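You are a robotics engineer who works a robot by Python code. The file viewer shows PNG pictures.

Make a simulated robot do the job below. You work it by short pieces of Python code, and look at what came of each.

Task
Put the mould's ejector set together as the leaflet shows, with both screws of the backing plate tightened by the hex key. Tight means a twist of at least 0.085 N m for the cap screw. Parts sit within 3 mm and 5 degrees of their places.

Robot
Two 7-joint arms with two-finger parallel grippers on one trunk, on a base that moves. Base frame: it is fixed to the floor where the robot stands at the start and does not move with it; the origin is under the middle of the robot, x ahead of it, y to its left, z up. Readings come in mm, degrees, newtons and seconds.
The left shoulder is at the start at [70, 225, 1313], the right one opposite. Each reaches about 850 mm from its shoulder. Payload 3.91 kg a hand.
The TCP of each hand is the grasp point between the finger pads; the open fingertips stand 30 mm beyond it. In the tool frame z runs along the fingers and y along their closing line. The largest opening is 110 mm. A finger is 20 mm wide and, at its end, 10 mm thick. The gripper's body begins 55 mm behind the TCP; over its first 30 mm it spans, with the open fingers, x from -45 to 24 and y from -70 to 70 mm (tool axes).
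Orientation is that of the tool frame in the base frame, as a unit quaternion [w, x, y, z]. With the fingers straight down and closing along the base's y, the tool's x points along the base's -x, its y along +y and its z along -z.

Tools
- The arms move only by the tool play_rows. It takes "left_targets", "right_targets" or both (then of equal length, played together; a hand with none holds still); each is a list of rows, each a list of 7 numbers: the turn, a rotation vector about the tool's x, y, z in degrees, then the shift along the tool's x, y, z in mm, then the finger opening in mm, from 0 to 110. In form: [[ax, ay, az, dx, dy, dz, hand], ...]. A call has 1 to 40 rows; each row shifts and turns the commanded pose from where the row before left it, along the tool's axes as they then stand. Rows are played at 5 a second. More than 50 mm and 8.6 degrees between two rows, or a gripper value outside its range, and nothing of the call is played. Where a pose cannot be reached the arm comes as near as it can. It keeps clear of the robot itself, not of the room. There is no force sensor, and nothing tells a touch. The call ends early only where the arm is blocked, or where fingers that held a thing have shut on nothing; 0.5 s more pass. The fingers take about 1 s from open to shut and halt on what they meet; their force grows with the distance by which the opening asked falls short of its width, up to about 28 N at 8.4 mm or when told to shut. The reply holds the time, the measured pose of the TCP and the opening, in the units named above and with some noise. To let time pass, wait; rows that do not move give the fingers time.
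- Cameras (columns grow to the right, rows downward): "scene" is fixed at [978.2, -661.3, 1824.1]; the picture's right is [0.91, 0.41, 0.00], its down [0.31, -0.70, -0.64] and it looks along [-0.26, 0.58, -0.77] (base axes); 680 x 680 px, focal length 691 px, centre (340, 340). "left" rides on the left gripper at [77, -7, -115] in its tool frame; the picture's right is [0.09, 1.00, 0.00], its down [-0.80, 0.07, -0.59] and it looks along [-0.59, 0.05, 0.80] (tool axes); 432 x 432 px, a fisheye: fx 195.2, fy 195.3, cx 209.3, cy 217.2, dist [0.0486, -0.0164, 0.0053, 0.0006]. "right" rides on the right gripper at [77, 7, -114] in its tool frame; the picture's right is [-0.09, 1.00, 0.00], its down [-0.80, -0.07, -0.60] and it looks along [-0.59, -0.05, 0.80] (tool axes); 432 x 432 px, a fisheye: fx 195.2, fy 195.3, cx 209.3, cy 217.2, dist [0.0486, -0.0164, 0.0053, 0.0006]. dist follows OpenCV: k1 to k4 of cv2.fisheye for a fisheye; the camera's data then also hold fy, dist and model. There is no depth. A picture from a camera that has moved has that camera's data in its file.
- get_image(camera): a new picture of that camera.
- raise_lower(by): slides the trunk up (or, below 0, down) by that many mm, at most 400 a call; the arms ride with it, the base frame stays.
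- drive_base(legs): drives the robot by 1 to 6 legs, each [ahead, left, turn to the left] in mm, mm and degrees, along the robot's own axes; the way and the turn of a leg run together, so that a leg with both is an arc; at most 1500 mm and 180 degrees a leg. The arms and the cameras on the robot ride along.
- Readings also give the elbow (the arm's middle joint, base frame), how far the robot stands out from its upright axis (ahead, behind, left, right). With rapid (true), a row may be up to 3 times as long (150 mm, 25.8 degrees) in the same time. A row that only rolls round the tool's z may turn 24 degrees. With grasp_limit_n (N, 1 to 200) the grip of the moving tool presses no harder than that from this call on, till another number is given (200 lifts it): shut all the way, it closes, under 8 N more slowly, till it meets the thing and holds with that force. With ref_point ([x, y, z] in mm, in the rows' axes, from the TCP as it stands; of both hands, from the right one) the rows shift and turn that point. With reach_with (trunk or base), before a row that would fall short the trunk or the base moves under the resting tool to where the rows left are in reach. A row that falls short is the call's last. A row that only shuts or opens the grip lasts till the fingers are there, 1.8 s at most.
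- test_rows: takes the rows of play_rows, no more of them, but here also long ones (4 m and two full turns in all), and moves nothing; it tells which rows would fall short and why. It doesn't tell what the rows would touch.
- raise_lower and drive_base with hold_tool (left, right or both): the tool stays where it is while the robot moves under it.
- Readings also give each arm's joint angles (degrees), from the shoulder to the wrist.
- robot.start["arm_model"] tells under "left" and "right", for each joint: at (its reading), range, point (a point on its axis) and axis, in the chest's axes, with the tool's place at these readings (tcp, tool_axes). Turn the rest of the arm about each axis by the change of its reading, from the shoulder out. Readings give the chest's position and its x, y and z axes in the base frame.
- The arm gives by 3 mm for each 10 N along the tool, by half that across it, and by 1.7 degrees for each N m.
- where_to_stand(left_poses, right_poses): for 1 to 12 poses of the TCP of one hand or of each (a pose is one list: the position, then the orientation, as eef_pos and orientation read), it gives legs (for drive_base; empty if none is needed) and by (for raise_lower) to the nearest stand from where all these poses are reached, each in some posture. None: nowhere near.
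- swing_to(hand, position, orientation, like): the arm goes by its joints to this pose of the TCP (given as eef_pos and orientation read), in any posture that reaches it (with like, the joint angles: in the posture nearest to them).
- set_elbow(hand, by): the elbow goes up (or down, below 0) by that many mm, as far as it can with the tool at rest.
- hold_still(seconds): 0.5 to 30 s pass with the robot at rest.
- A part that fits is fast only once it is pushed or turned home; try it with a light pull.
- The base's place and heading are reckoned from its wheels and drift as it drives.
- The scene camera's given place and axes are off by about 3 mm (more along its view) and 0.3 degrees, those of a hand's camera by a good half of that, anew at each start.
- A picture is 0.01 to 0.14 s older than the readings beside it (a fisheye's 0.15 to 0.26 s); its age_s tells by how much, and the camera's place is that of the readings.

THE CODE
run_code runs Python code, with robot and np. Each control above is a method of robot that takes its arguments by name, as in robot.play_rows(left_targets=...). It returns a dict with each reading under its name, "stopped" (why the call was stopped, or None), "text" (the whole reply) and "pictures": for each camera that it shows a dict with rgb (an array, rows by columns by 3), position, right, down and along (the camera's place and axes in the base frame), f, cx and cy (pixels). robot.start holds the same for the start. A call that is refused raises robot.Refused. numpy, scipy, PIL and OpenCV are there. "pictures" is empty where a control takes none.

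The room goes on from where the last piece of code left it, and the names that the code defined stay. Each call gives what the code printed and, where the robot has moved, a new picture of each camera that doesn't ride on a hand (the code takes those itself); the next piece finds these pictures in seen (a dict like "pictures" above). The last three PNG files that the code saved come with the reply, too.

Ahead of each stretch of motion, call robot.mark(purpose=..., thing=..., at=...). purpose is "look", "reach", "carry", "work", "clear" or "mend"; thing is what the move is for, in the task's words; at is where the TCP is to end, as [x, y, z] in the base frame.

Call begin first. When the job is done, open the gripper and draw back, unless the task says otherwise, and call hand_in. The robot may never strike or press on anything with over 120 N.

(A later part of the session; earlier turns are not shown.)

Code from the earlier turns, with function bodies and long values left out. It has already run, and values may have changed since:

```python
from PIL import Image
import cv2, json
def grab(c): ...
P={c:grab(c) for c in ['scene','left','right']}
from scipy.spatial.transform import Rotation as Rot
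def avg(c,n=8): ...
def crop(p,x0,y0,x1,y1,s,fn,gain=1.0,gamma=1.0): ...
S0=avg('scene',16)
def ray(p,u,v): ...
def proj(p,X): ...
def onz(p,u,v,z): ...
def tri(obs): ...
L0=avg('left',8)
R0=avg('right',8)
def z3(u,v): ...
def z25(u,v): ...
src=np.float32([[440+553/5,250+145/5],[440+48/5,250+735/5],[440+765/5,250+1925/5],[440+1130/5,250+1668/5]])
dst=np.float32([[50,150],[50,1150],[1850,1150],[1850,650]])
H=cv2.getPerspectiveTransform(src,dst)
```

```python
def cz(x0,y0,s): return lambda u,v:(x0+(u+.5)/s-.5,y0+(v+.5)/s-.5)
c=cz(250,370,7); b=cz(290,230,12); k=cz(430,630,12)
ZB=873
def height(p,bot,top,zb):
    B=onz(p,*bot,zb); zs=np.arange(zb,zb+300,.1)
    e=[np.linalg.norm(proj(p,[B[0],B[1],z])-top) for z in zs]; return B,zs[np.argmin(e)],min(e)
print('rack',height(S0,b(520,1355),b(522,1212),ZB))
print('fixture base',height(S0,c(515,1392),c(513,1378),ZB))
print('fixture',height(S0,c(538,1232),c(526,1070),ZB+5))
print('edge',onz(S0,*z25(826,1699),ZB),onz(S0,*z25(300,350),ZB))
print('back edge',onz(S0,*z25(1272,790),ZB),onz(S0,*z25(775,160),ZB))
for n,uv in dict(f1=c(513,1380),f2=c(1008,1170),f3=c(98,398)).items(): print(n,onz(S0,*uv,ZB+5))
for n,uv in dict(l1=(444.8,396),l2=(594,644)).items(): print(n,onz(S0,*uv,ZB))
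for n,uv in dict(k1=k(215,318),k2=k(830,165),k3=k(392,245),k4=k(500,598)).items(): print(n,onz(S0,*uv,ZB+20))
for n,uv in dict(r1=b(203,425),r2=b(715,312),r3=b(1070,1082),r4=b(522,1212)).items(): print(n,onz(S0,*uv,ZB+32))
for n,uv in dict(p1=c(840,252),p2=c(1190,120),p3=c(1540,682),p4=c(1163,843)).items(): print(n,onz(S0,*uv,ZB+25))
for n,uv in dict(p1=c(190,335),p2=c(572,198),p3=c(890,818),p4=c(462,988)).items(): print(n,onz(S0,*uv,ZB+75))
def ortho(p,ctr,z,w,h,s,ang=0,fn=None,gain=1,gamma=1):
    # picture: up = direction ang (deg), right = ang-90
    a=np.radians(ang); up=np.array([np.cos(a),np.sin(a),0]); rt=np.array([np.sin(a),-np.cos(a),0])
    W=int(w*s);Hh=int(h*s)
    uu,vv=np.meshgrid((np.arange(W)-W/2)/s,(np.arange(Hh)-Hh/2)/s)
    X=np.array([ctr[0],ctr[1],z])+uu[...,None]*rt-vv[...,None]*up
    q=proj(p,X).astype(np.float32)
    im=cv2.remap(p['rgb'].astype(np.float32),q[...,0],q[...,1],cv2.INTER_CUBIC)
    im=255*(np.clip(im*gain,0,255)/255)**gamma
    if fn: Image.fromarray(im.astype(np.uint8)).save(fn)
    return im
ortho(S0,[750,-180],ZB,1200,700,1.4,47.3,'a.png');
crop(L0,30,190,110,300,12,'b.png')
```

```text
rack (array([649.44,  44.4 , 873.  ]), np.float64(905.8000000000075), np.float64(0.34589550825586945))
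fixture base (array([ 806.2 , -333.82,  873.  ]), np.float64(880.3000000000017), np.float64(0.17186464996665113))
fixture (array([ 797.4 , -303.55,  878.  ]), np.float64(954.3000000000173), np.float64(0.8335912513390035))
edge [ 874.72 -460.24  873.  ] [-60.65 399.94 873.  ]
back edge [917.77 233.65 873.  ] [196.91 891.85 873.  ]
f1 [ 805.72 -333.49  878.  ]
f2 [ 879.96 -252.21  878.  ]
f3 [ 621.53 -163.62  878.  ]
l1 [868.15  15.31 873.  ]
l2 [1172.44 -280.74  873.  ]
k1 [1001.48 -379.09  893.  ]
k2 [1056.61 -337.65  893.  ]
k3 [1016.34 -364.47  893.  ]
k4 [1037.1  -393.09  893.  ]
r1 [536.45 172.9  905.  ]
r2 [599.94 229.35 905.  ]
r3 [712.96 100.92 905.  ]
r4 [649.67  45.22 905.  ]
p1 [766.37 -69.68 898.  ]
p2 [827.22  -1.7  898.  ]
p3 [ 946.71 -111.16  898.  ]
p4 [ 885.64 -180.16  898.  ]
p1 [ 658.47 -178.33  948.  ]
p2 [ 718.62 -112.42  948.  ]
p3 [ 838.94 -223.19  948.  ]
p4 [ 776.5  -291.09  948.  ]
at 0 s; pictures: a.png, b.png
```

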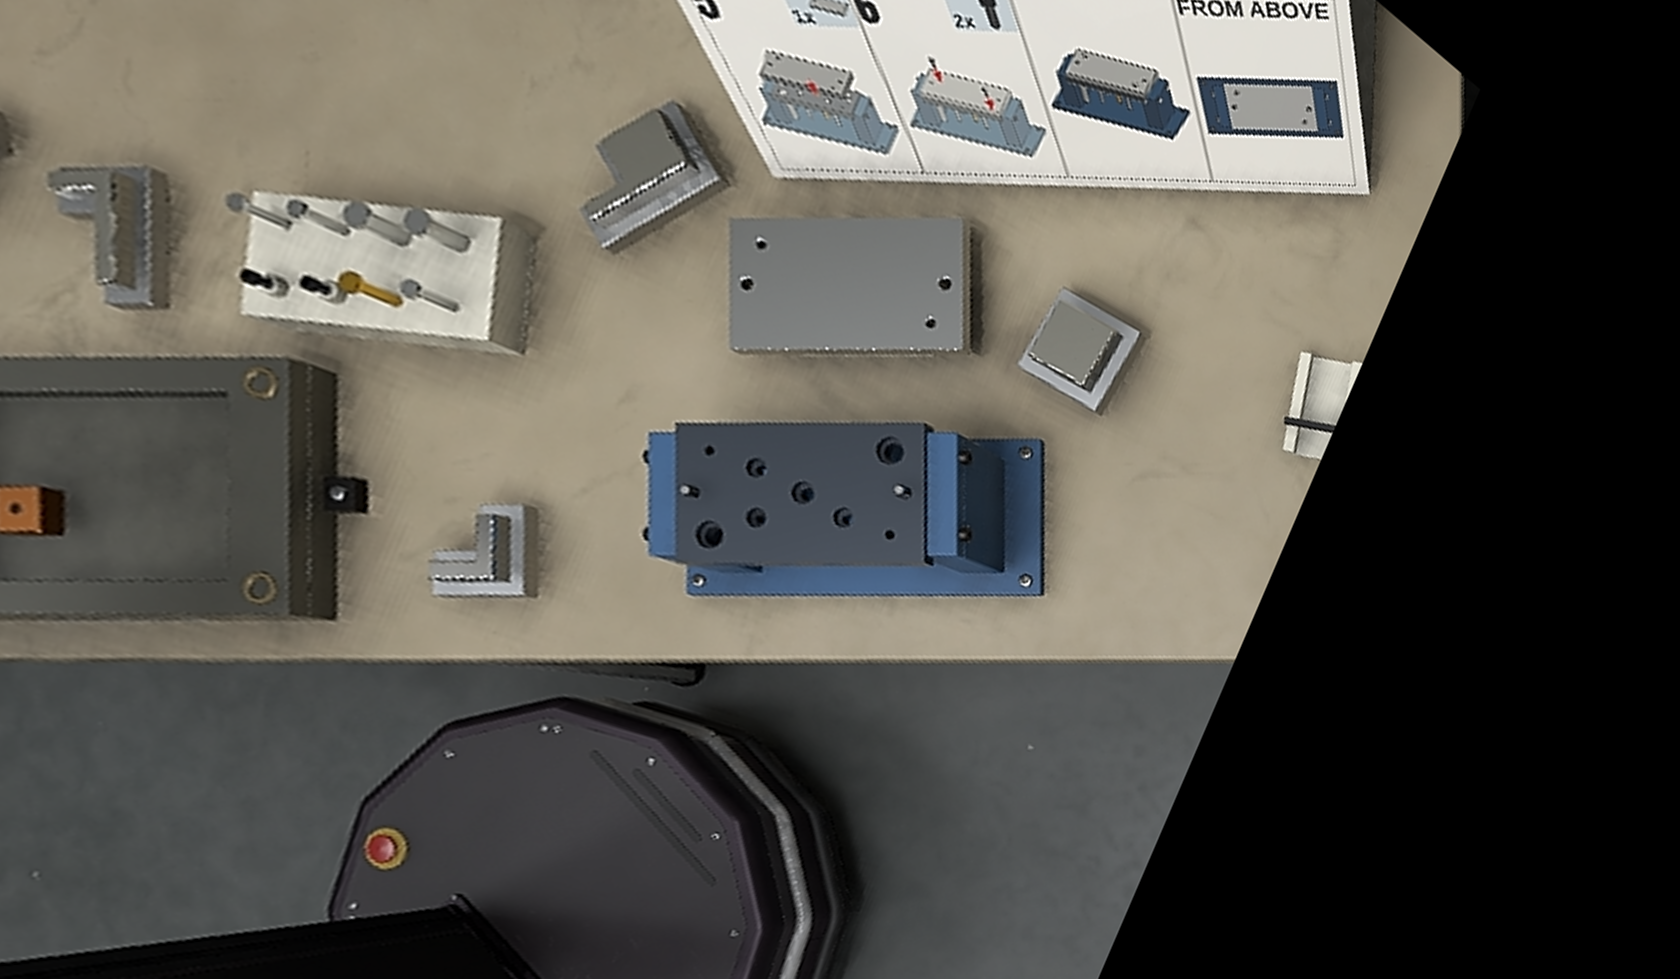

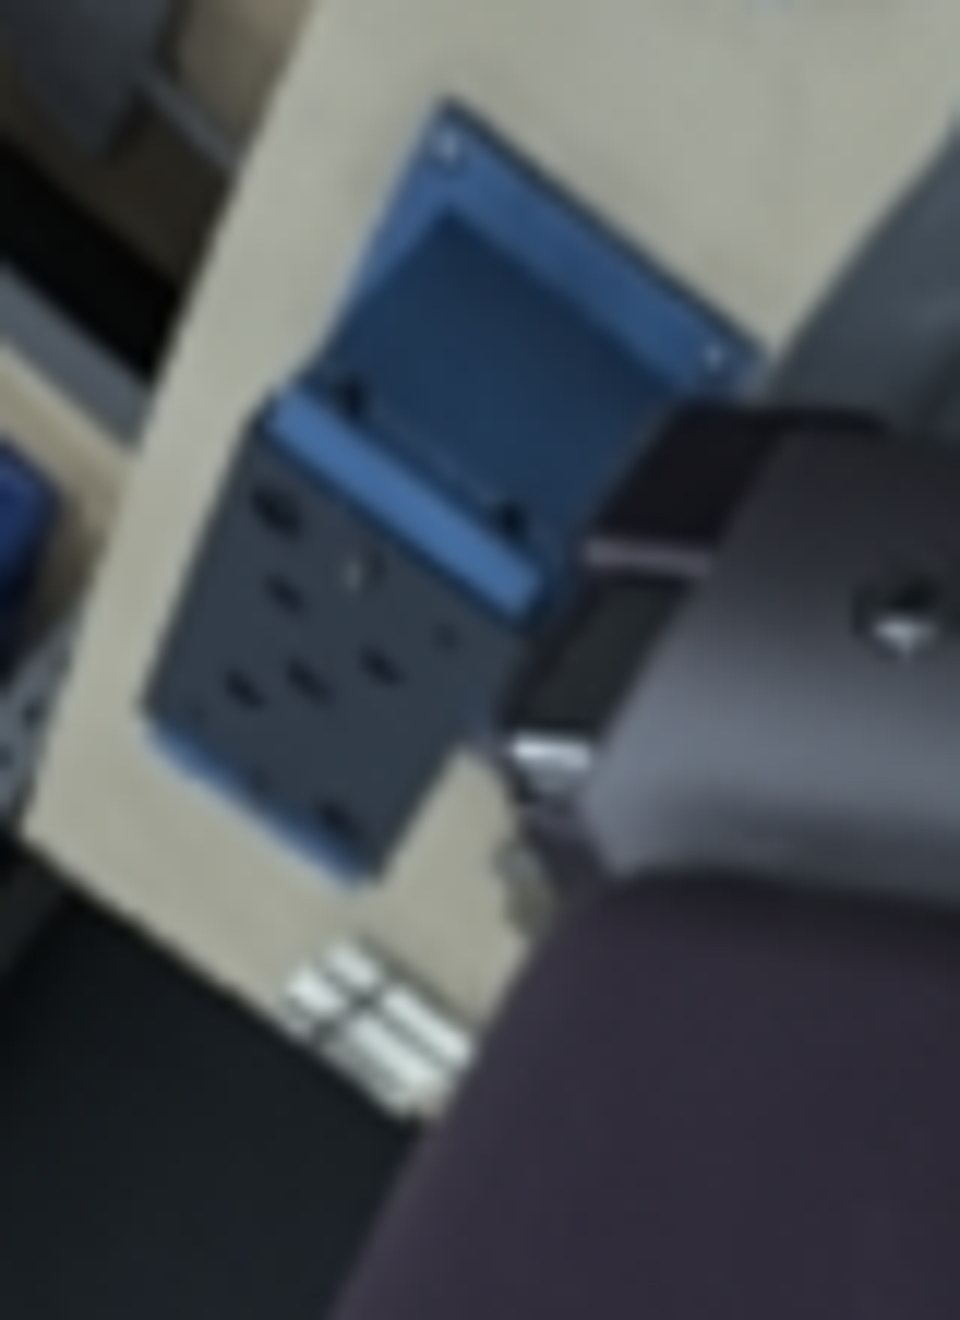

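```python
from scipy.optimize import least_squares
HD=47.3
Fv=np.array([np.cos(np.radians(HD)),np.sin(np.radians(HD)),0]);Lv=np.array([-Fv[1],Fv[0],0]);Zv=np.array([0,0,1.])
RB=np.stack([Fv,Lv,Zv],1)
def W(f,l,z): return RB@np.array([f,l,z],float)
def B(X): return np.asarray(X)@RB
print('shelf foot',B(onz(R0,*z3(80,430),0)),'leg',B(onz(R0,*z3(512,575),0)),B(onz(R0,*z3(788,240),0)))
print('shelf low edge',B(onz(R0,*z3(65,437),100)),B(onz(R0,*z3(340,610),100)))
print('bench end',B(onz(L0,30+20/12,190+830/12,ZB)),B(onz(S0,679,665,ZB)))
AM=robot.start['arm_model']
def fk(h,q,pts=False):
    m=AM[h];R=np.eye(3);t=np.zeros(3);P=[]
    for i in range(7):
        p=np.array(m['point'][i]);a=np.array(m['axis'][i]);a=a/np.linalg.norm(a)
        P.append(R@p+t)
        Ri=Rot.from_rotvec(a*np.radians(q[i]-m['at'][i])).as_matrix()
        t=t+R@(p-Ri@p);R=R@Ri
    X=R@np.array(m['tcp'])+t;Rt=R@np.array(m['tool_axes']).T
    return (X,Rt,np.array(P)) if pts else (X,Rt)
def ik(h,X,Rt,q0,wm=0.02,wq=0.0):
    rg=np.array(AM[h]['range']);mid=rg.mean(1);hw=(rg[:,1]-rg[:,0])/2
    def res(q):
        x,r=fk(h,q)
        return np.r_[x-X,np.degrees(Rot.from_matrix(r@Rt.T).as_rotvec())*3,wm*30*((q-mid)/hw)**3,wq*(q-q0)]
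    s=least_squares(res,np.clip(q0,rg[:,0]+.1,rg[:,1]-.1),bounds=(rg[:,0],rg[:,1]),max_nfev=60)
    return s.x,np.linalg.norm(s.fun[:6])
RD=np.diag([-1.,1,-1])
def Rz(a): return Rot.from_euler('z',a,degrees=True).as_matrix()
qL=np.array(AM['left']['at']);qR=np.array(AM['right']['at'])
for (f0,l0,zc) in [(-40,-680,1313),(-40,-680,1200)]:
    print('stand',f0,l0,zc)
    o=np.array([f0+5,l0,zc])
    for n,h,p,yaw in [('rack','left',(550,-310,965),0),('rack','left',(500,-430,965),0),('fix','left',(335,-630,990),0),('fix','left',(385,-745,1060),0),('plate','left',(514,-691,920),90),('plate','left',(514,-691,920),-90),('key','right',(420,-1025,915),90),('key','right',(420,-1025,915),-90)]:
        q,e=ik(h,np.array(p)-o,Rz(yaw)@RD,qL if h=='left' else qR); print(n,yaw,q.round(0),round(e,2))
```

```text
shelf foot [-1103.15 -1433.13     0.  ] leg [  302.38 -1070.2      0.  ] [306.21  -4.14   0.  ]
shelf low edge [-1073.04 -1402.32   100.  ] [  -50.88 -1392.94   100.  ]
bench end [  257.64 -1105.25   873.  ] [  673.5  -1116.38   873.  ]
stand -40 -680 1313
rack 0 [-66. 147.  21.  75. -35.  30. 137.] 17.96
rack 0 [-66. 147.  34.  91. -44.  18. 146.] 14.42
fix 0 [-66. 147.  52. 124. -46.   4. 172.] 50.09
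fix 0 [-66. 147.  64. 119. -44.   9. 172.] 105.21
plate 90 [-66. 139.  25. 121.   7. -23. 172.] 277.09
plate -90 [-66. 147.  42. 108. -24.   4.  73.] 155.47
key 90 [  84.   61. -108.   93.  -67.   -4.   32.] 0.0
key -90 [  8.  41.  -1.  93. -84. -47. 172.] 52.49
stand -40 -680 1200
rack 0 [-60. 147.  32.  68. -60.  37. 122.] 0.01
rack 0 [-57. 146.  43.  90. -63.  27. 141.] 0.01
fix 0 [-66. 147.  75. 120. -71.  19. 172.] 33.06
fix 0 [-66. 147.  83. 115. -62.  20. 172.] 93.29
plate 90 [-66. 147.  59.  90. -55.  28. 172.] 257.12
plate -90 [-66. 147.  56. 105. -39.  10.  75.] 110.42
key 90 [ 112.   62. -123.  102.  -75.    7.   38.] 0.0
key -90 [ 40.  70. -37.  93. -84.  -3. 172.] 93.87
at 0 s; pictures: none, as the robot has not moved
```

```python
import time
_K={}
for h in AM:
    m=AM[h];A=np.array(m['axis']);A=A/np.linalg.norm(A,axis=1)[:,None]
    Ks=[np.array([[0,-a[2],a[1]],[a[2],0,-a[0]],[-a[1],a[0],0]]) for a in A]
    _K[h]=(np.array(m['point']),A,Ks,[k_@k_ for k_ in Ks],np.array(m['at']),np.array(m['tcp']),np.array(m['tool_axes']).T,np.array(m['range']))
def fkJ(h,q):
    P0,A,Ks,K2,at,tcp,T,rg=_K[h];R=np.eye(3);t=np.zeros(3);P=np.zeros((7,3));AX=np.zeros((7,3));th=np.radians(q-at)
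    for i in range(7):
        P[i]=R@P0[i]+t;AX[i]=R@A[i]
        Ri=np.eye(3)+np.sin(th[i])*Ks[i]+(1-np.cos(th[i]))*K2[i]
        t=t+R@(P0[i]-Ri@P0[i]);R=R@Ri
    X=R@tcp+t
    J=np.vstack([np.cross(AX,X-P).T*np.pi/180,AX.T*3])
    return X,R@T,J,P
def ik(h,X,Rt,q0,n=60,g=3.):
    rg=_K[h][7];mid=rg.mean(1);hw=(rg[:,1]-rg[:,0])/2;q=np.array(q0,float)
    for it in range(n):
        x,r,J,P=fkJ(h,q);e=np.r_[X-x,3*np.degrees(cv2.Rodrigues(Rt@r.T)[0].ravel())]
        Ji=J.T@np.linalg.inv(J@J.T+0.01*np.eye(6))
        gr=np.exp(-(q-rg[:,0])/20)-np.exp(-(rg[:,1]-q)/20)
        dq=Ji@e+((np.eye(7)-Ji@J)@gr*g*5 if it<n-4 else 0)
        dq*=min(1,20/max(abs(dq).max(),1e-9));q=np.clip(q+dq,rg[:,0],rg[:,1])
    return q,np.linalg.norm(e)
def marg(h,q): rg=_K[h][7];return np.minimum(q-rg[:,0],rg[:,1]-q).min()
def allik(h,X,Rt,n=14):
    rg=_K[h][7];out=[];rs=np.random.RandomState(0)
    for i in range(n):
        q,e=ik(h,X,Rt,rg.mean(1)+(rs.rand(7)-.5)*(rg[:,1]-rg[:,0])*.8)
        if e<.5 and not any(abs(q-o).max()<25 for o in out): out.append(q)
    return sorted(out,key=lambda q:-marg(h,q))
t0=time.time()
for (f0,l0,zc) in [(-40,-680,1313),(-40,-680,1400)]:
    print('stand',f0,l0,zc)
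    o=np.array([f0+5,l0,zc])
    for n,h,p,yaw in [('rack','left',(550,-310,985),0),('fix','left',(335,-630,990),0),('fix','left',(385,-745,1060),0),('plate','left',(514,-691,920),-90),('plate','right',(514,-691,920),90),('key','right',(420,-1025,915),90)]:
        for q in allik(h,np.array(p)-o,Rz(yaw)@RD)[:3]: print(n,h,yaw,q.round(0),round(marg(h,q)),(fkJ(h,q)[3][3]+o).round())
print(time.time()-t0)
```

```text
stand -40 -680 1313
rack left 0 [  97.   -7.  120.   60.   68.   20. -145.] 16 [ 330. -476. 1340.]
rack left 0 [  96.   39. -119.   58.  -71.   17.  111.] 13 [ 274. -280. 1330.]
rack left 0 [  34.    9.   12.   73.    2. -108.  -17.] 7 [ 215. -403. 1082.]
fix left 0 [ 119.   10. -133.  116.  -45.   11. -170.] 2 [ 298. -418. 1446.]
fix left 0 [ 127.   -9. -129.   96.  -41.   33. -164.] 8 [ 271. -517. 1483.]
plate left -90 [ 31. -14. -28.  65.  23. -99. -83.] 9 [ 196. -536. 1076.]
plate left -90 [ 30. -14. -19.  66. -13. -99. -54.] 9 [ 193. -535. 1073.]
plate right 90 [  29.  -12.  -25.   69.   14. -100.  -77.] 11 [ 189. -837. 1067.]
plate right 90 [  29.  -13.  -17.   69.  -13. -100.  -56.] 10 [ 188. -834. 1067.]
key right 90 [  82.   61. -105.   93.  -68.   -5.   31.] 16 [  191. -1158.  1286.]
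key right 90 [   7.    0.   20.  100.   -8. -107. -102.] 8 [  89. -913. 1018.]
key right 90 [103. -17. 135.  96.  48.   8. 103.] 6 [ 317. -831. 1365.]
stand -40 -680 1400
rack left 0 [ 33.   8.   8.  61.  26. -95. -37.] 20 [ 210. -410. 1164.]
rack left 0 [ 32.   9.  16.  63. -12. -96.  -6.] 19 [ 204. -405. 1160.]
rack left 0 [  83.   35. -113.   48.  -65.   14.  107.] 19 [ 284. -298. 1360.]
fix left 0 [  -1.    5.  -35.  110.   14. -106.   22.] 9 [  42. -439. 1100.]
fix left 0 [  77.   23. -104.  103.  -74.  -16.  169.] 3 [ 307. -357. 1333.]
fix left 0 [ 114.  -11. -133.   91.  -42.   23. -167.] 5 [ 302. -529. 1506.]
fix left 0 [  19.   -9.  -44.   93.   17. -114.   29.] 1 [ 140. -516. 1127.]
plate left -90 [ 49.  -8. -38.  32. -62. -64.   1.] 15 [ 265. -509. 1220.]
plate left -90 [ 36. -10. -22.  46. -38. -81. -29.] 13 [ 220. -517. 1175.]
plate left -90 [ 31. -13. -22.  52.  -7. -85. -57.] 10 [ 196. -531. 1161.]
plate right 90 [ 34.  -9. -20.  49. -39. -83. -30.] 14 [ 213. -854. 1167.]
plate right 90 [ 29. -12. -21.  56.  -4. -86. -62.] 11 [ 188. -838. 1153.]
key right 90 [  6.   1.  21.  88. -19. -94. -93.] 21 [  79. -918. 1104.]
key right 90 [ 59.  56. -87.  80. -64. -13.  21.] 20 [  190. -1142.  1304.]
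key right 90 [ 87. -16. 132.  84.  47.   1. 110.] 7 [ 322. -838. 1373.]
1.6420834064483643
at 0 s; pictures: none, as the robot has not moved
```

```python
qdown=np.array([20,15,0,80,0,-95,-80.]);qout=np.array([90,40,-110,90,-65,10,60.])
T=[('left',(550,-305,985),-90),('left',(385,-745,985),-90),('left',(335,-745,1090),-90),('left',(514,-691,920),-90),('right',(420,-1025,915),90)]
for f0 in [-30,-90]:
  for l0 in [-700,-760,-820]:
    for zc in [1250,1313,1380,1430]:
        o=np.array([f0+5,l0,zc]);s=''
        for seed in (qdown,qout):
            for h,p,yaw in T:
                q,e=ik(h,np.array(p)-o,Rz(yaw)@RD,seed); s+='%4d'%(marg(h,q) if e<.5 else -e)
            s+='  |'
        print(f0,l0,zc,s)
```

```text
-30 -700 1250   -7 -52-155   4 -12  |   9  22  24  18  11  |
-30 -700 1313    6  -9 -99  11   7  |  13  21  24  18  16  |
-30 -700 1380   16   8 -45  12  18  |  17  19  22  18  22  |
-30 -700 1430   24  16  -8  13  24  |  21  18  21  14  27  |
-30 -760 1250    1 -63-182   2 -14  |   7  21  22  18  13  |
-30 -760 1313    9 -16-114  11   6  |  12  21  22  19  17  |
-30 -760 1380   18   6 -53  15  17  |  18  20  22  20  22  |
-30 -760 1430   27  15 -13  17  23  |  24  20  21  21  26  |
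-30 -820 1250    4 -71-208   1 -15  |   8  19  18  18  15  |
-30 -820 1313   13 -20-126  10   6  |  14  20  19  19  18  |
-30 -820 1380   23   6 -57  19  17  |  11  20  20  21  22  |
-30 -820 1430   32  14 -14  20  23  |   1  20  20  22  25  |
-90 -700 1250    6 -33-124   8   0  |   8  20  22  14  13  |
-90 -700 1313   14   1 -79   8   9  |   9  19  22  10  17  |
-90 -700 1380   25  11 -32  10  19  |   2  18  21 -26  22  |
-90 -700 1430   27  11   0   6  27  | -43  18  20-138  26  |
-90 -760 1250   10 -45-146   8  -2  | -50  20  21  17  15  |
-90 -760 1313   18  -4 -94  13   9  | -41  20  21  18  18  |
-90 -760 1380   27   9 -42  15  19  | -68  19  21  15  22  |
-90 -760 1430   -5  16  -6  15  25  |-118  19  20 -30  25  |
-90 -820 1250   16 -54-163   7  -3  |-147  19  18  16  16  |
-90 -820 1313   21 -10-105  16   8  |-123  19  19  18  19  |
-90 -820 1380  -13   7 -48  18  19  |-152  20  19  21  22  |
-90 -820 1430  -35  15 -10  20  23  |-138  20  20  12  24  |
at 0 s; pictures: none, as the robot has not moved
```

```python
tgt=W(-35,-755,0)-np.array([-.5,.3,0]);th=HD+0.2
v=Rz(-th/2+0.2)@tgt*(np.radians(th/2)/np.sin(np.radians(th/2)))
print(v)
robot.mark(purpose='reach',thing="ejector set's pins in the rack",at=W(540,-410,1080).tolist())
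r=robot.drive_base(legs=[[float(v[0]),float(v[1]),float(th)]]);print(r['text'])
if not r['stopped']:
    r=robot.raise_lower(by=65);print(r['text'])
print(B([*r['robot x, y, heading'][:2],0]))
```

```text
[ 280.34 -726.25    0.  ]
clock: 4.4
left_eef_pos: [623.7, -52.2, 1196.4]
left_orientation: [0.0, -0.401, 0.916, 0.0]
left_grip_width: 109.8
left_joint angles: [-24.7, 134.9, 38.8, 119.2, -72.2, 36.6, 150.0]
left_elbow: [334.8, -105.5, 1507.5]
right_eef_pos: [862.8, -363.5, 1251.0]
right_orientation: [-0.001, -0.4, 0.916, -0.001]
right_grip_width: 109.9
right_joint angles: [143.3, 40.0, -105.6, 125.1, -83.7, 44.0, 171.9]
right_elbow: [973.8, -642.5, 1504.8]
trunk travel left (down, up): [-808.0, 132.0]
robot x, y, heading: [526.9, -530.7, 47.3]
stands out: [465.0, 265.0, 510.0, 471.0]
chest position: [528.2, -524.0, 1311.7]
chest axes: [[0.6794, 0.7338, -0.0028], [-0.7338, 0.6794, -0.0015], [0.0008, 0.0031, 1.0]]
cut short: leg 1
clock: 5.7
left_eef_pos: [625.3, -53.2, 1260.7]
left_orientation: [0.0, -0.401, 0.916, 0.0]
left_grip_width: 109.8
left_joint angles: [-24.8, 134.8, 39.0, 119.3, -72.3, 36.5, 150.0]
left_elbow: [335.2, -107.3, 1573.9]
right_eef_pos: [865.8, -362.3, 1314.1]
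right_orientation: [-0.002, -0.4, 0.916, -0.001]
right_grip_width: 109.9
right_joint angles: [143.4, 40.0, -105.6, 125.2, -83.7, 44.1, 171.9]
right_elbow: [973.3, -642.0, 1569.5]
trunk travel left (down, up): [-873.0, 67.0]
robot x, y, heading: [527.1, -530.8, 47.3]
stands out: [466.0, 265.0, 509.0, 473.0]
chest position: [530.5, -525.4, 1377.5]
chest axes: [[0.6794, 0.7337, -0.0036], [-0.7337, 0.6794, -0.0005], [0.0021, 0.0029, 1.0]]
[ -32.63 -747.34    0.  ]
at 6 s; pictures: scene
```

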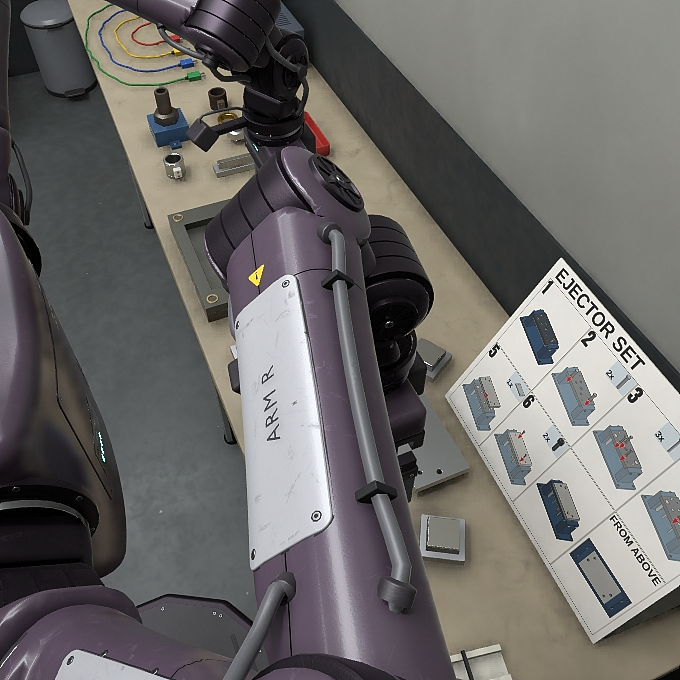

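```python
L1=avg('left',8);R1=avg('right',8)
st1=r
crop(L1,0,0,432,300,4,'l.png');crop(R1,0,0,432,300,4,'r.png')
g=robot.get_image(camera='left');print(g.keys())
for i in range(4):
    p=grab('left');print(p['position'],p['along']*1000)
```

```text
dict_keys(['stopped', 'text', 'taken', 'pictures'])
[ 577.9 -112.8 1375.3] [ 361.6  470.7 -804.9]
[ 577.9 -112.8 1375.3] [ 361.6  470.7 -804.9]
[ 577.9 -112.8 1375.3] [ 361.6  470.7 -804.9]
[ 577.9 -112.8 1375.3] [ 361.6  470.7 -804.9]
at 6 s; pictures: l.png, r.png
```

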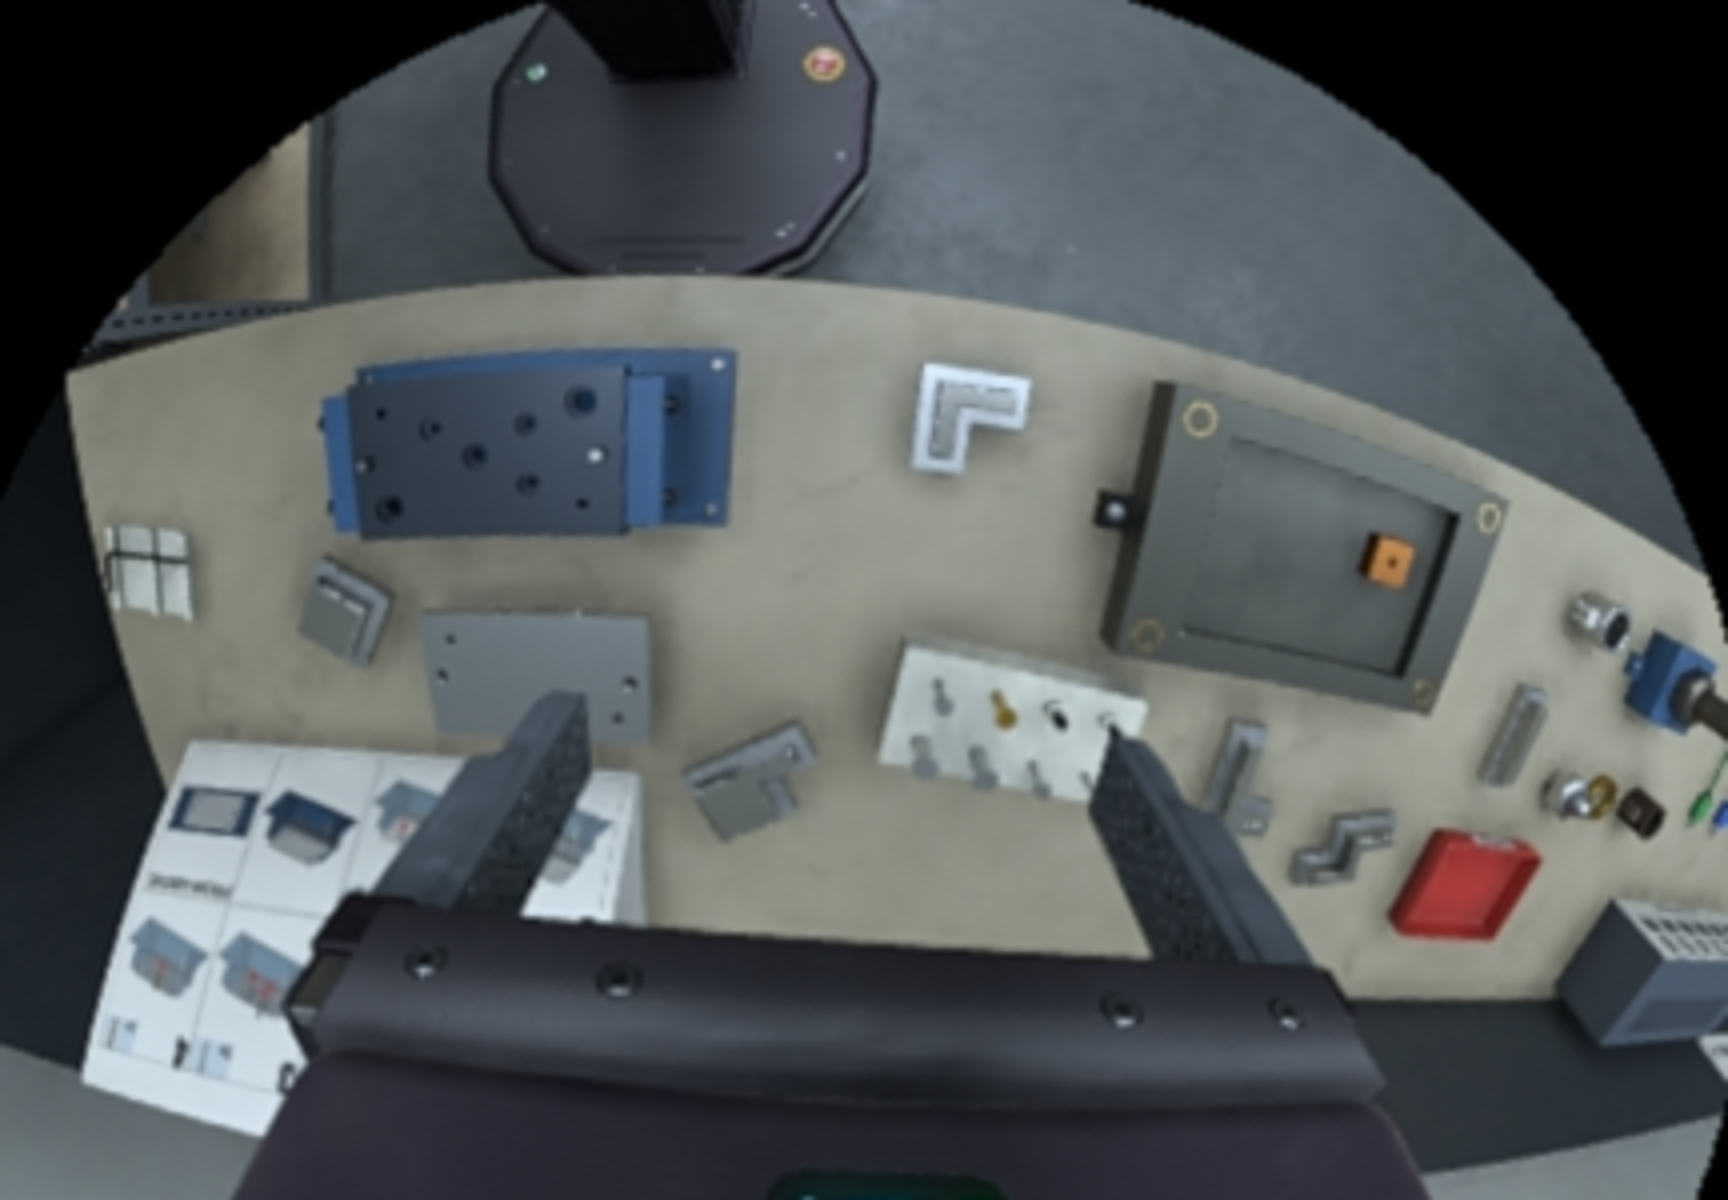

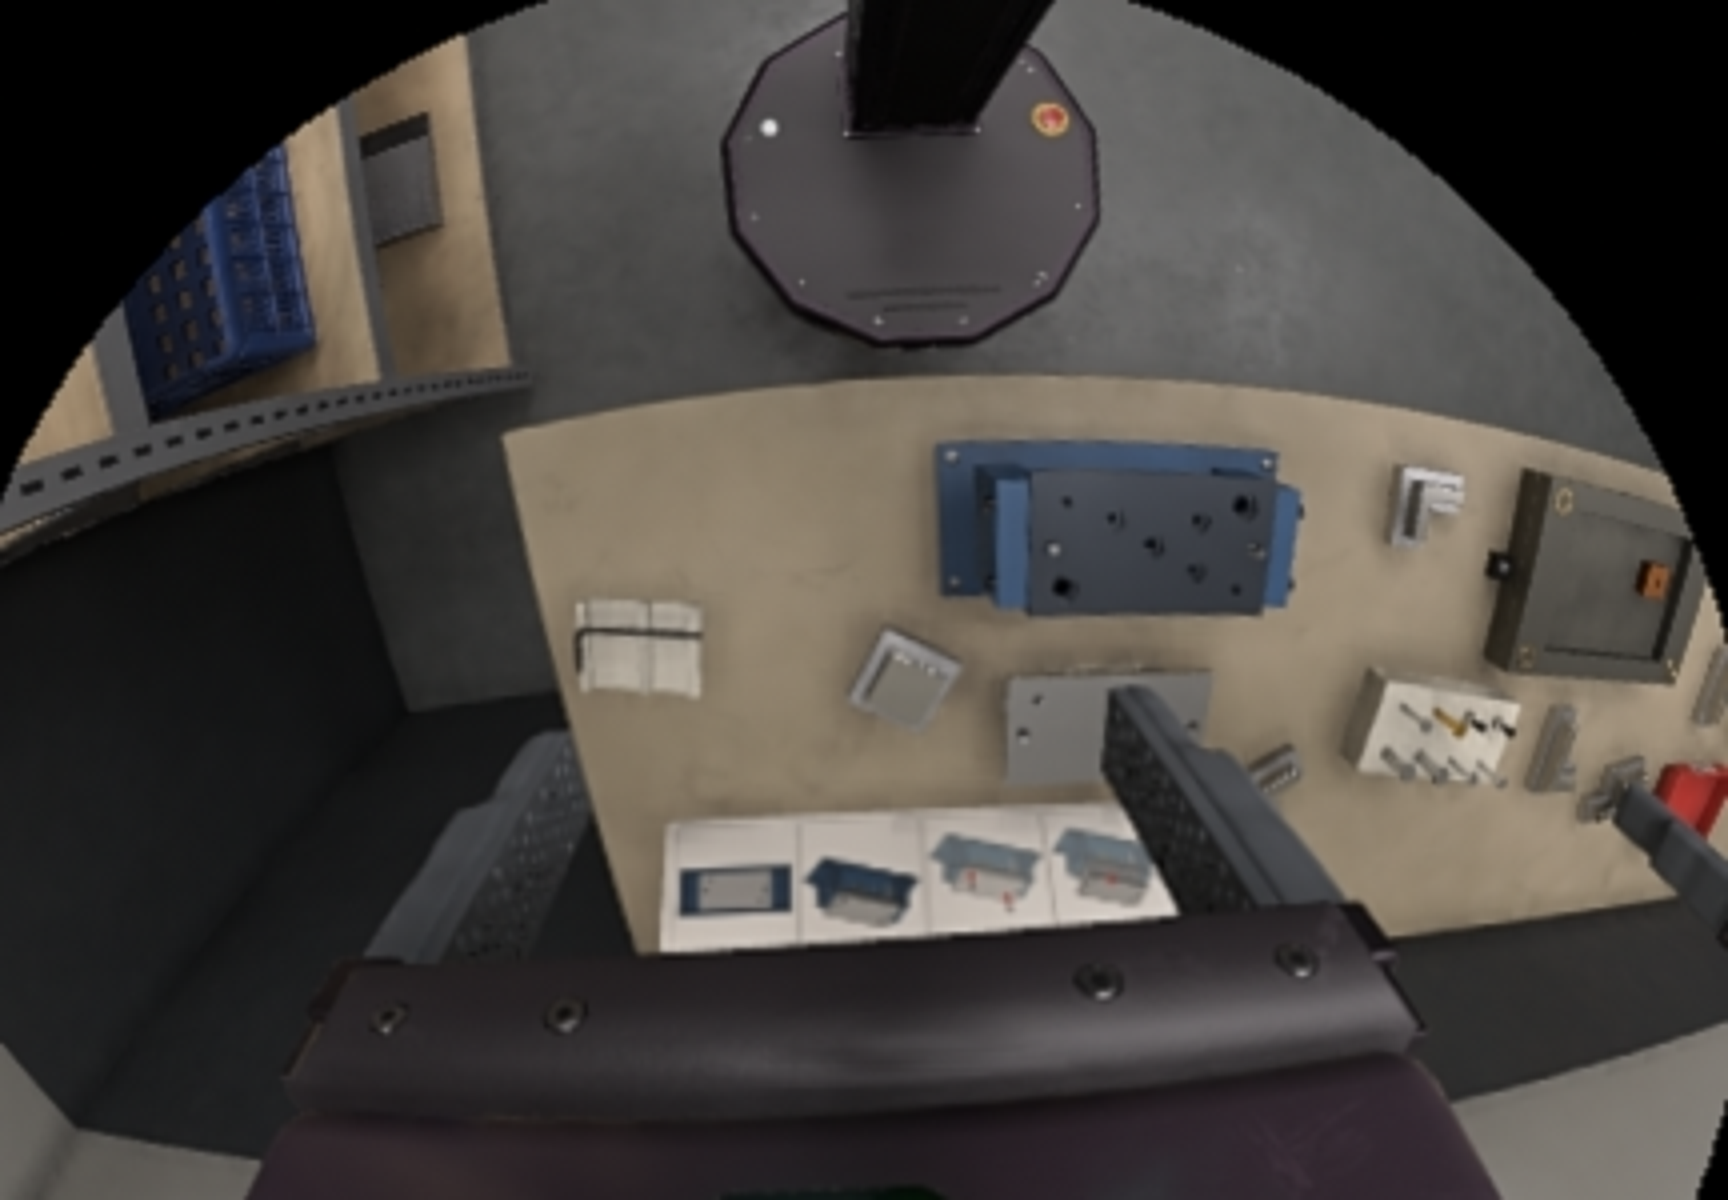

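```python
def q2R(q): return Rot.from_quat([q[1],q[2],q[3],q[0]]).as_matrix()
def R2q(R): x,y,z,w=Rot.from_matrix(R).as_quat(); return [float(w),float(x),float(y),float(z)]
ST={'r':st1}
def pose(h,r=None):
    r=r or ST['r']; return B(np.array(r[h+'_eef_pos'],float)),RB.T@q2R(r[h+'_orientation'])
def chest(r=None):
    r=r or ST['r']; return B(np.array(r['chest position'],float)),RB.T@np.array(r['chest axes']).T
def Q(h): return np.array(ST['r'][h+'_joint angles'],float)
def ikb(h,X,Rt,q0=None,**k):
    o,Rc=chest(); return ik(h,Rc.T@(np.array(X)-o),Rc.T@Rt,Q(h) if q0 is None else q0,**k)
def fkb(h,q):
    o,Rc=chest();x,r,J,P=fkJ(h,q);return Rc@x+o,Rc@r,P@Rc.T+o
def toB(p):
    p=dict(p)
    for k_ in ['position','right','down','along']: p[k_]=B(p[k_])
    return p
S0b,L1b,R1b=toB(S0),toB(L1),toB(R1)
z4=cz(0,0,4)
for n,s,l,r_ in [('h1',c(293,388),(581,400),(1244,504)),('h2',c(758,755),(390,508),(1064,586)),('s1',c(533,301),(582,503),(1236,590)),('s2',c(504,853),(381,413),(1067,502))]:
    X,e=tri([(L1b,*z4(*l)),(R1b,*z4(*r_))]);print(n,X,e,onz(S0b,*s,X[2]))
print(tri([(L1b,*z4(924,768)),(S0b,*b(890,817))]))
qt,e=ikb('left',(548,-425,1090),Rz(-90)@RD,qout);print(qt,e)
for t in np.linspace(0,1,9):
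    x,r_,P_=fkb('left',Q('left')*(1-t)+qt*t);print(x.round(),r_[:,2],P_[3].round())
```

```text
h1 [ 330.12 -629.47  960.19] [array([ 0.07, -0.24]), array([-0.05,  0.23])] [ 328.95 -633.67  960.19]
h2 [ 384.54 -746.7   958.5 ] [array([ 0.06, -0.26]), array([-0.03,  0.26])] [ 383.92 -749.77  958.5 ]
s1 [ 385.9  -629.51  961.51] [array([-0.01,  0.22]), array([ 0.01, -0.15])] [ 383.31 -634.25  961.51]
s2 [ 330.45 -746.26  960.07] [array([0.02, 0.01]), array([-0.01,  0.02])] [ 329.03 -750.38  960.07]
(array([ 542.03, -425.63,  940.36]), [array([-0.03, -0.43]), array([ 0.42, -0.42])])
[ 104.73   38.81 -122.7    69.91  -71.74   18.62   30.91] 3.8061657151668575e-10
[ 380. -497. 1263.] [ 0.  0. -1.] [ 147. -318. 1571.]
[ 396. -396. 1275.] [ 0.12 -0.12 -0.99] [  84. -273. 1541.]
[ 393. -329. 1247.] [ 0.2  -0.26 -0.95] [  46. -241. 1485.]
[ 395. -312. 1189.] [ 0.23 -0.41 -0.89] [  42. -224. 1420.]
[ 413. -343. 1126.] [ 0.19 -0.53 -0.83] [  71. -223. 1364.]
[ 438. -400. 1077.] [ 0.09 -0.58 -0.81] [ 125. -237. 1332.]
[ 464. -450. 1050.] [-0.02 -0.52 -0.86] [ 189. -264. 1333.]
[ 498. -463. 1048.] [-0.07 -0.32 -0.95] [ 245. -302. 1368.]
[ 548. -425. 1090.] [ 0.  0. -1.] [ 279. -347. 1429.]
at 6 s; pictures: none, as the robot has not moved
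```

```python
from scipy.spatial.transform import Slerp
CMD={h:[*pose(h),110.] for h in ['left','right']}
def rv(R): return Rot.from_matrix(R).as_rotvec(degrees=True)
def plan(h,wps,start=None):
    """wps: list of (X,R,g,step_mm[,step_deg]); returns list of (X,R,g)"""
    X0,R0_,g0=start or CMD[h];out=[]
    for w in wps:
        X,R,g,s=w[:4];sd=w[4] if len(w)>4 else 8.
        X=X0 if X is None else np.array(X,float);R=R0_ if R is None else R;g=g0 if g is None else g
        d=rv(R0_.T@R);n=max(1,int(np.ceil(max(np.linalg.norm(X-X0)/s,np.linalg.norm(d)/sd)-1e-6)))
        for i in range(1,n+1):
            out.append((X0+(X-X0)*i/n,R0_@Rot.from_rotvec(d*i/n,degrees=True).as_matrix(),g))
        X0,R0_,g0=X,R,g
    return out
def torows(h,ps,start=None):
    X0,R0_,_=start or CMD[h];rows=[]
    for X,R,g in ps:
        rows.append([*map(float,rv(R0_.T@R)),*map(float,R0_.T@(X-X0)),float(g)]);X0,R0_=X,R
    return rows
LOG=[]
def report(r,hs):
    ST['r']=r;LOG.append((r['clock'],{h:(pose(h),list(CMD[h]),r[h+'_grip_width'],Q(h)) for h in CMD},chest()))
    extra=[l for l in r['text'].split('\n') if l.split(':')[0] not in robot.start]
    print('t',r['clock'],'stopped',r['stopped'],extra,'chest',chest()[0])
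    for h in hs:
        X,R=pose(h);print(' ',h,X,'err',X-CMD[h][0],'roterr',rv(R@CMD[h][1].T),'g',r[h+'_grip_width'],'q',Q(h).round())
def play(left=None,right=None,**kw):
    d={h:list(p) for h,p in [('left',left),('right',right)] if p}
    n=max(len(p) for p in d.values())
    for h in d: d[h]+= [d[h][-1]]*(n-len(d[h]))
    for i in range(0,n,40):
        r=robot.play_rows(**{h+'_targets':torows(h,p[i:i+40]) for h,p in d.items()},**kw)
        for h,p in d.items(): CMD[h]=list(p[i:i+40][-1])
        report(r,list(d))
        if r['stopped']: break
    return r
def test(left=None,right=None):
    d={h:p for h,p in [('left',left),('right',right)] if p}
    r=robot.test_rows(**{h+'_targets':torows(h,p) for h,p in d.items()});print(r['text']);return r
def mark(p,t,X): robot.mark(purpose=p,thing=t,at=[float(x) for x in W(*X)])
RL=Rz(-90)@RD;RR=Rz(90)@RD
pr=plan('right',[((415,-1045,1020),RR,40,35)])
test(right=pr)
mark('reach','hex key',(415,-1045,1020))
r=play(right=pr)
if not r['stopped']:
    mark('reach','thick pin',(542,-426,1080))
    r=robot.swing_to(hand='left',position=W(542,-426,1080).tolist(),orientation=R2q(RB@RL),like=qt.tolist())
    CMD['left']=[np.array([542,-426,1080.]),RL,110.];report(r,['left','right'])
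L2=toB(avg('left',8));R2=toB(avg('right',8))
crop(L2,0,0,432,300,4,'l.png');crop(R2,0,0,432,300,4,'r.png')
```

```text
every row is in reach
t 9.1 stopped None ["right joints allow a turn about the tool's z of: [130.0, -220.0]"] chest [ -24.29 -747.53 1378.2 ]
  right [  413.52 -1046.07  1023.6 ] err [-1.48 -1.07  3.6 ] roterr [-0.17 -0.19 -0.01] g 39.9 q [ 103.   58. -125.  106.  -65.    0.   46.]
t 14.8 stopped None [] chest [ -23.43 -745.38 1377.6 ]
  left [ 541.86 -426.48 1079.6 ] err [-0.14 -0.48 -0.4 ] roterr [-0.15  0.06  0.03] g 109.8 q [ 104.   41. -122.   74.  -72.   16.   32.]
  right [  412.94 -1044.7   1024.4 ] err [-2.06  0.3   4.4 ] roterr [-0.17 -0.19 -0.01] g 39.9 q [ 104.   58. -125.  106.  -66.    0.   46.]
at 15 s; pictures: scene, l.png, r.png
```

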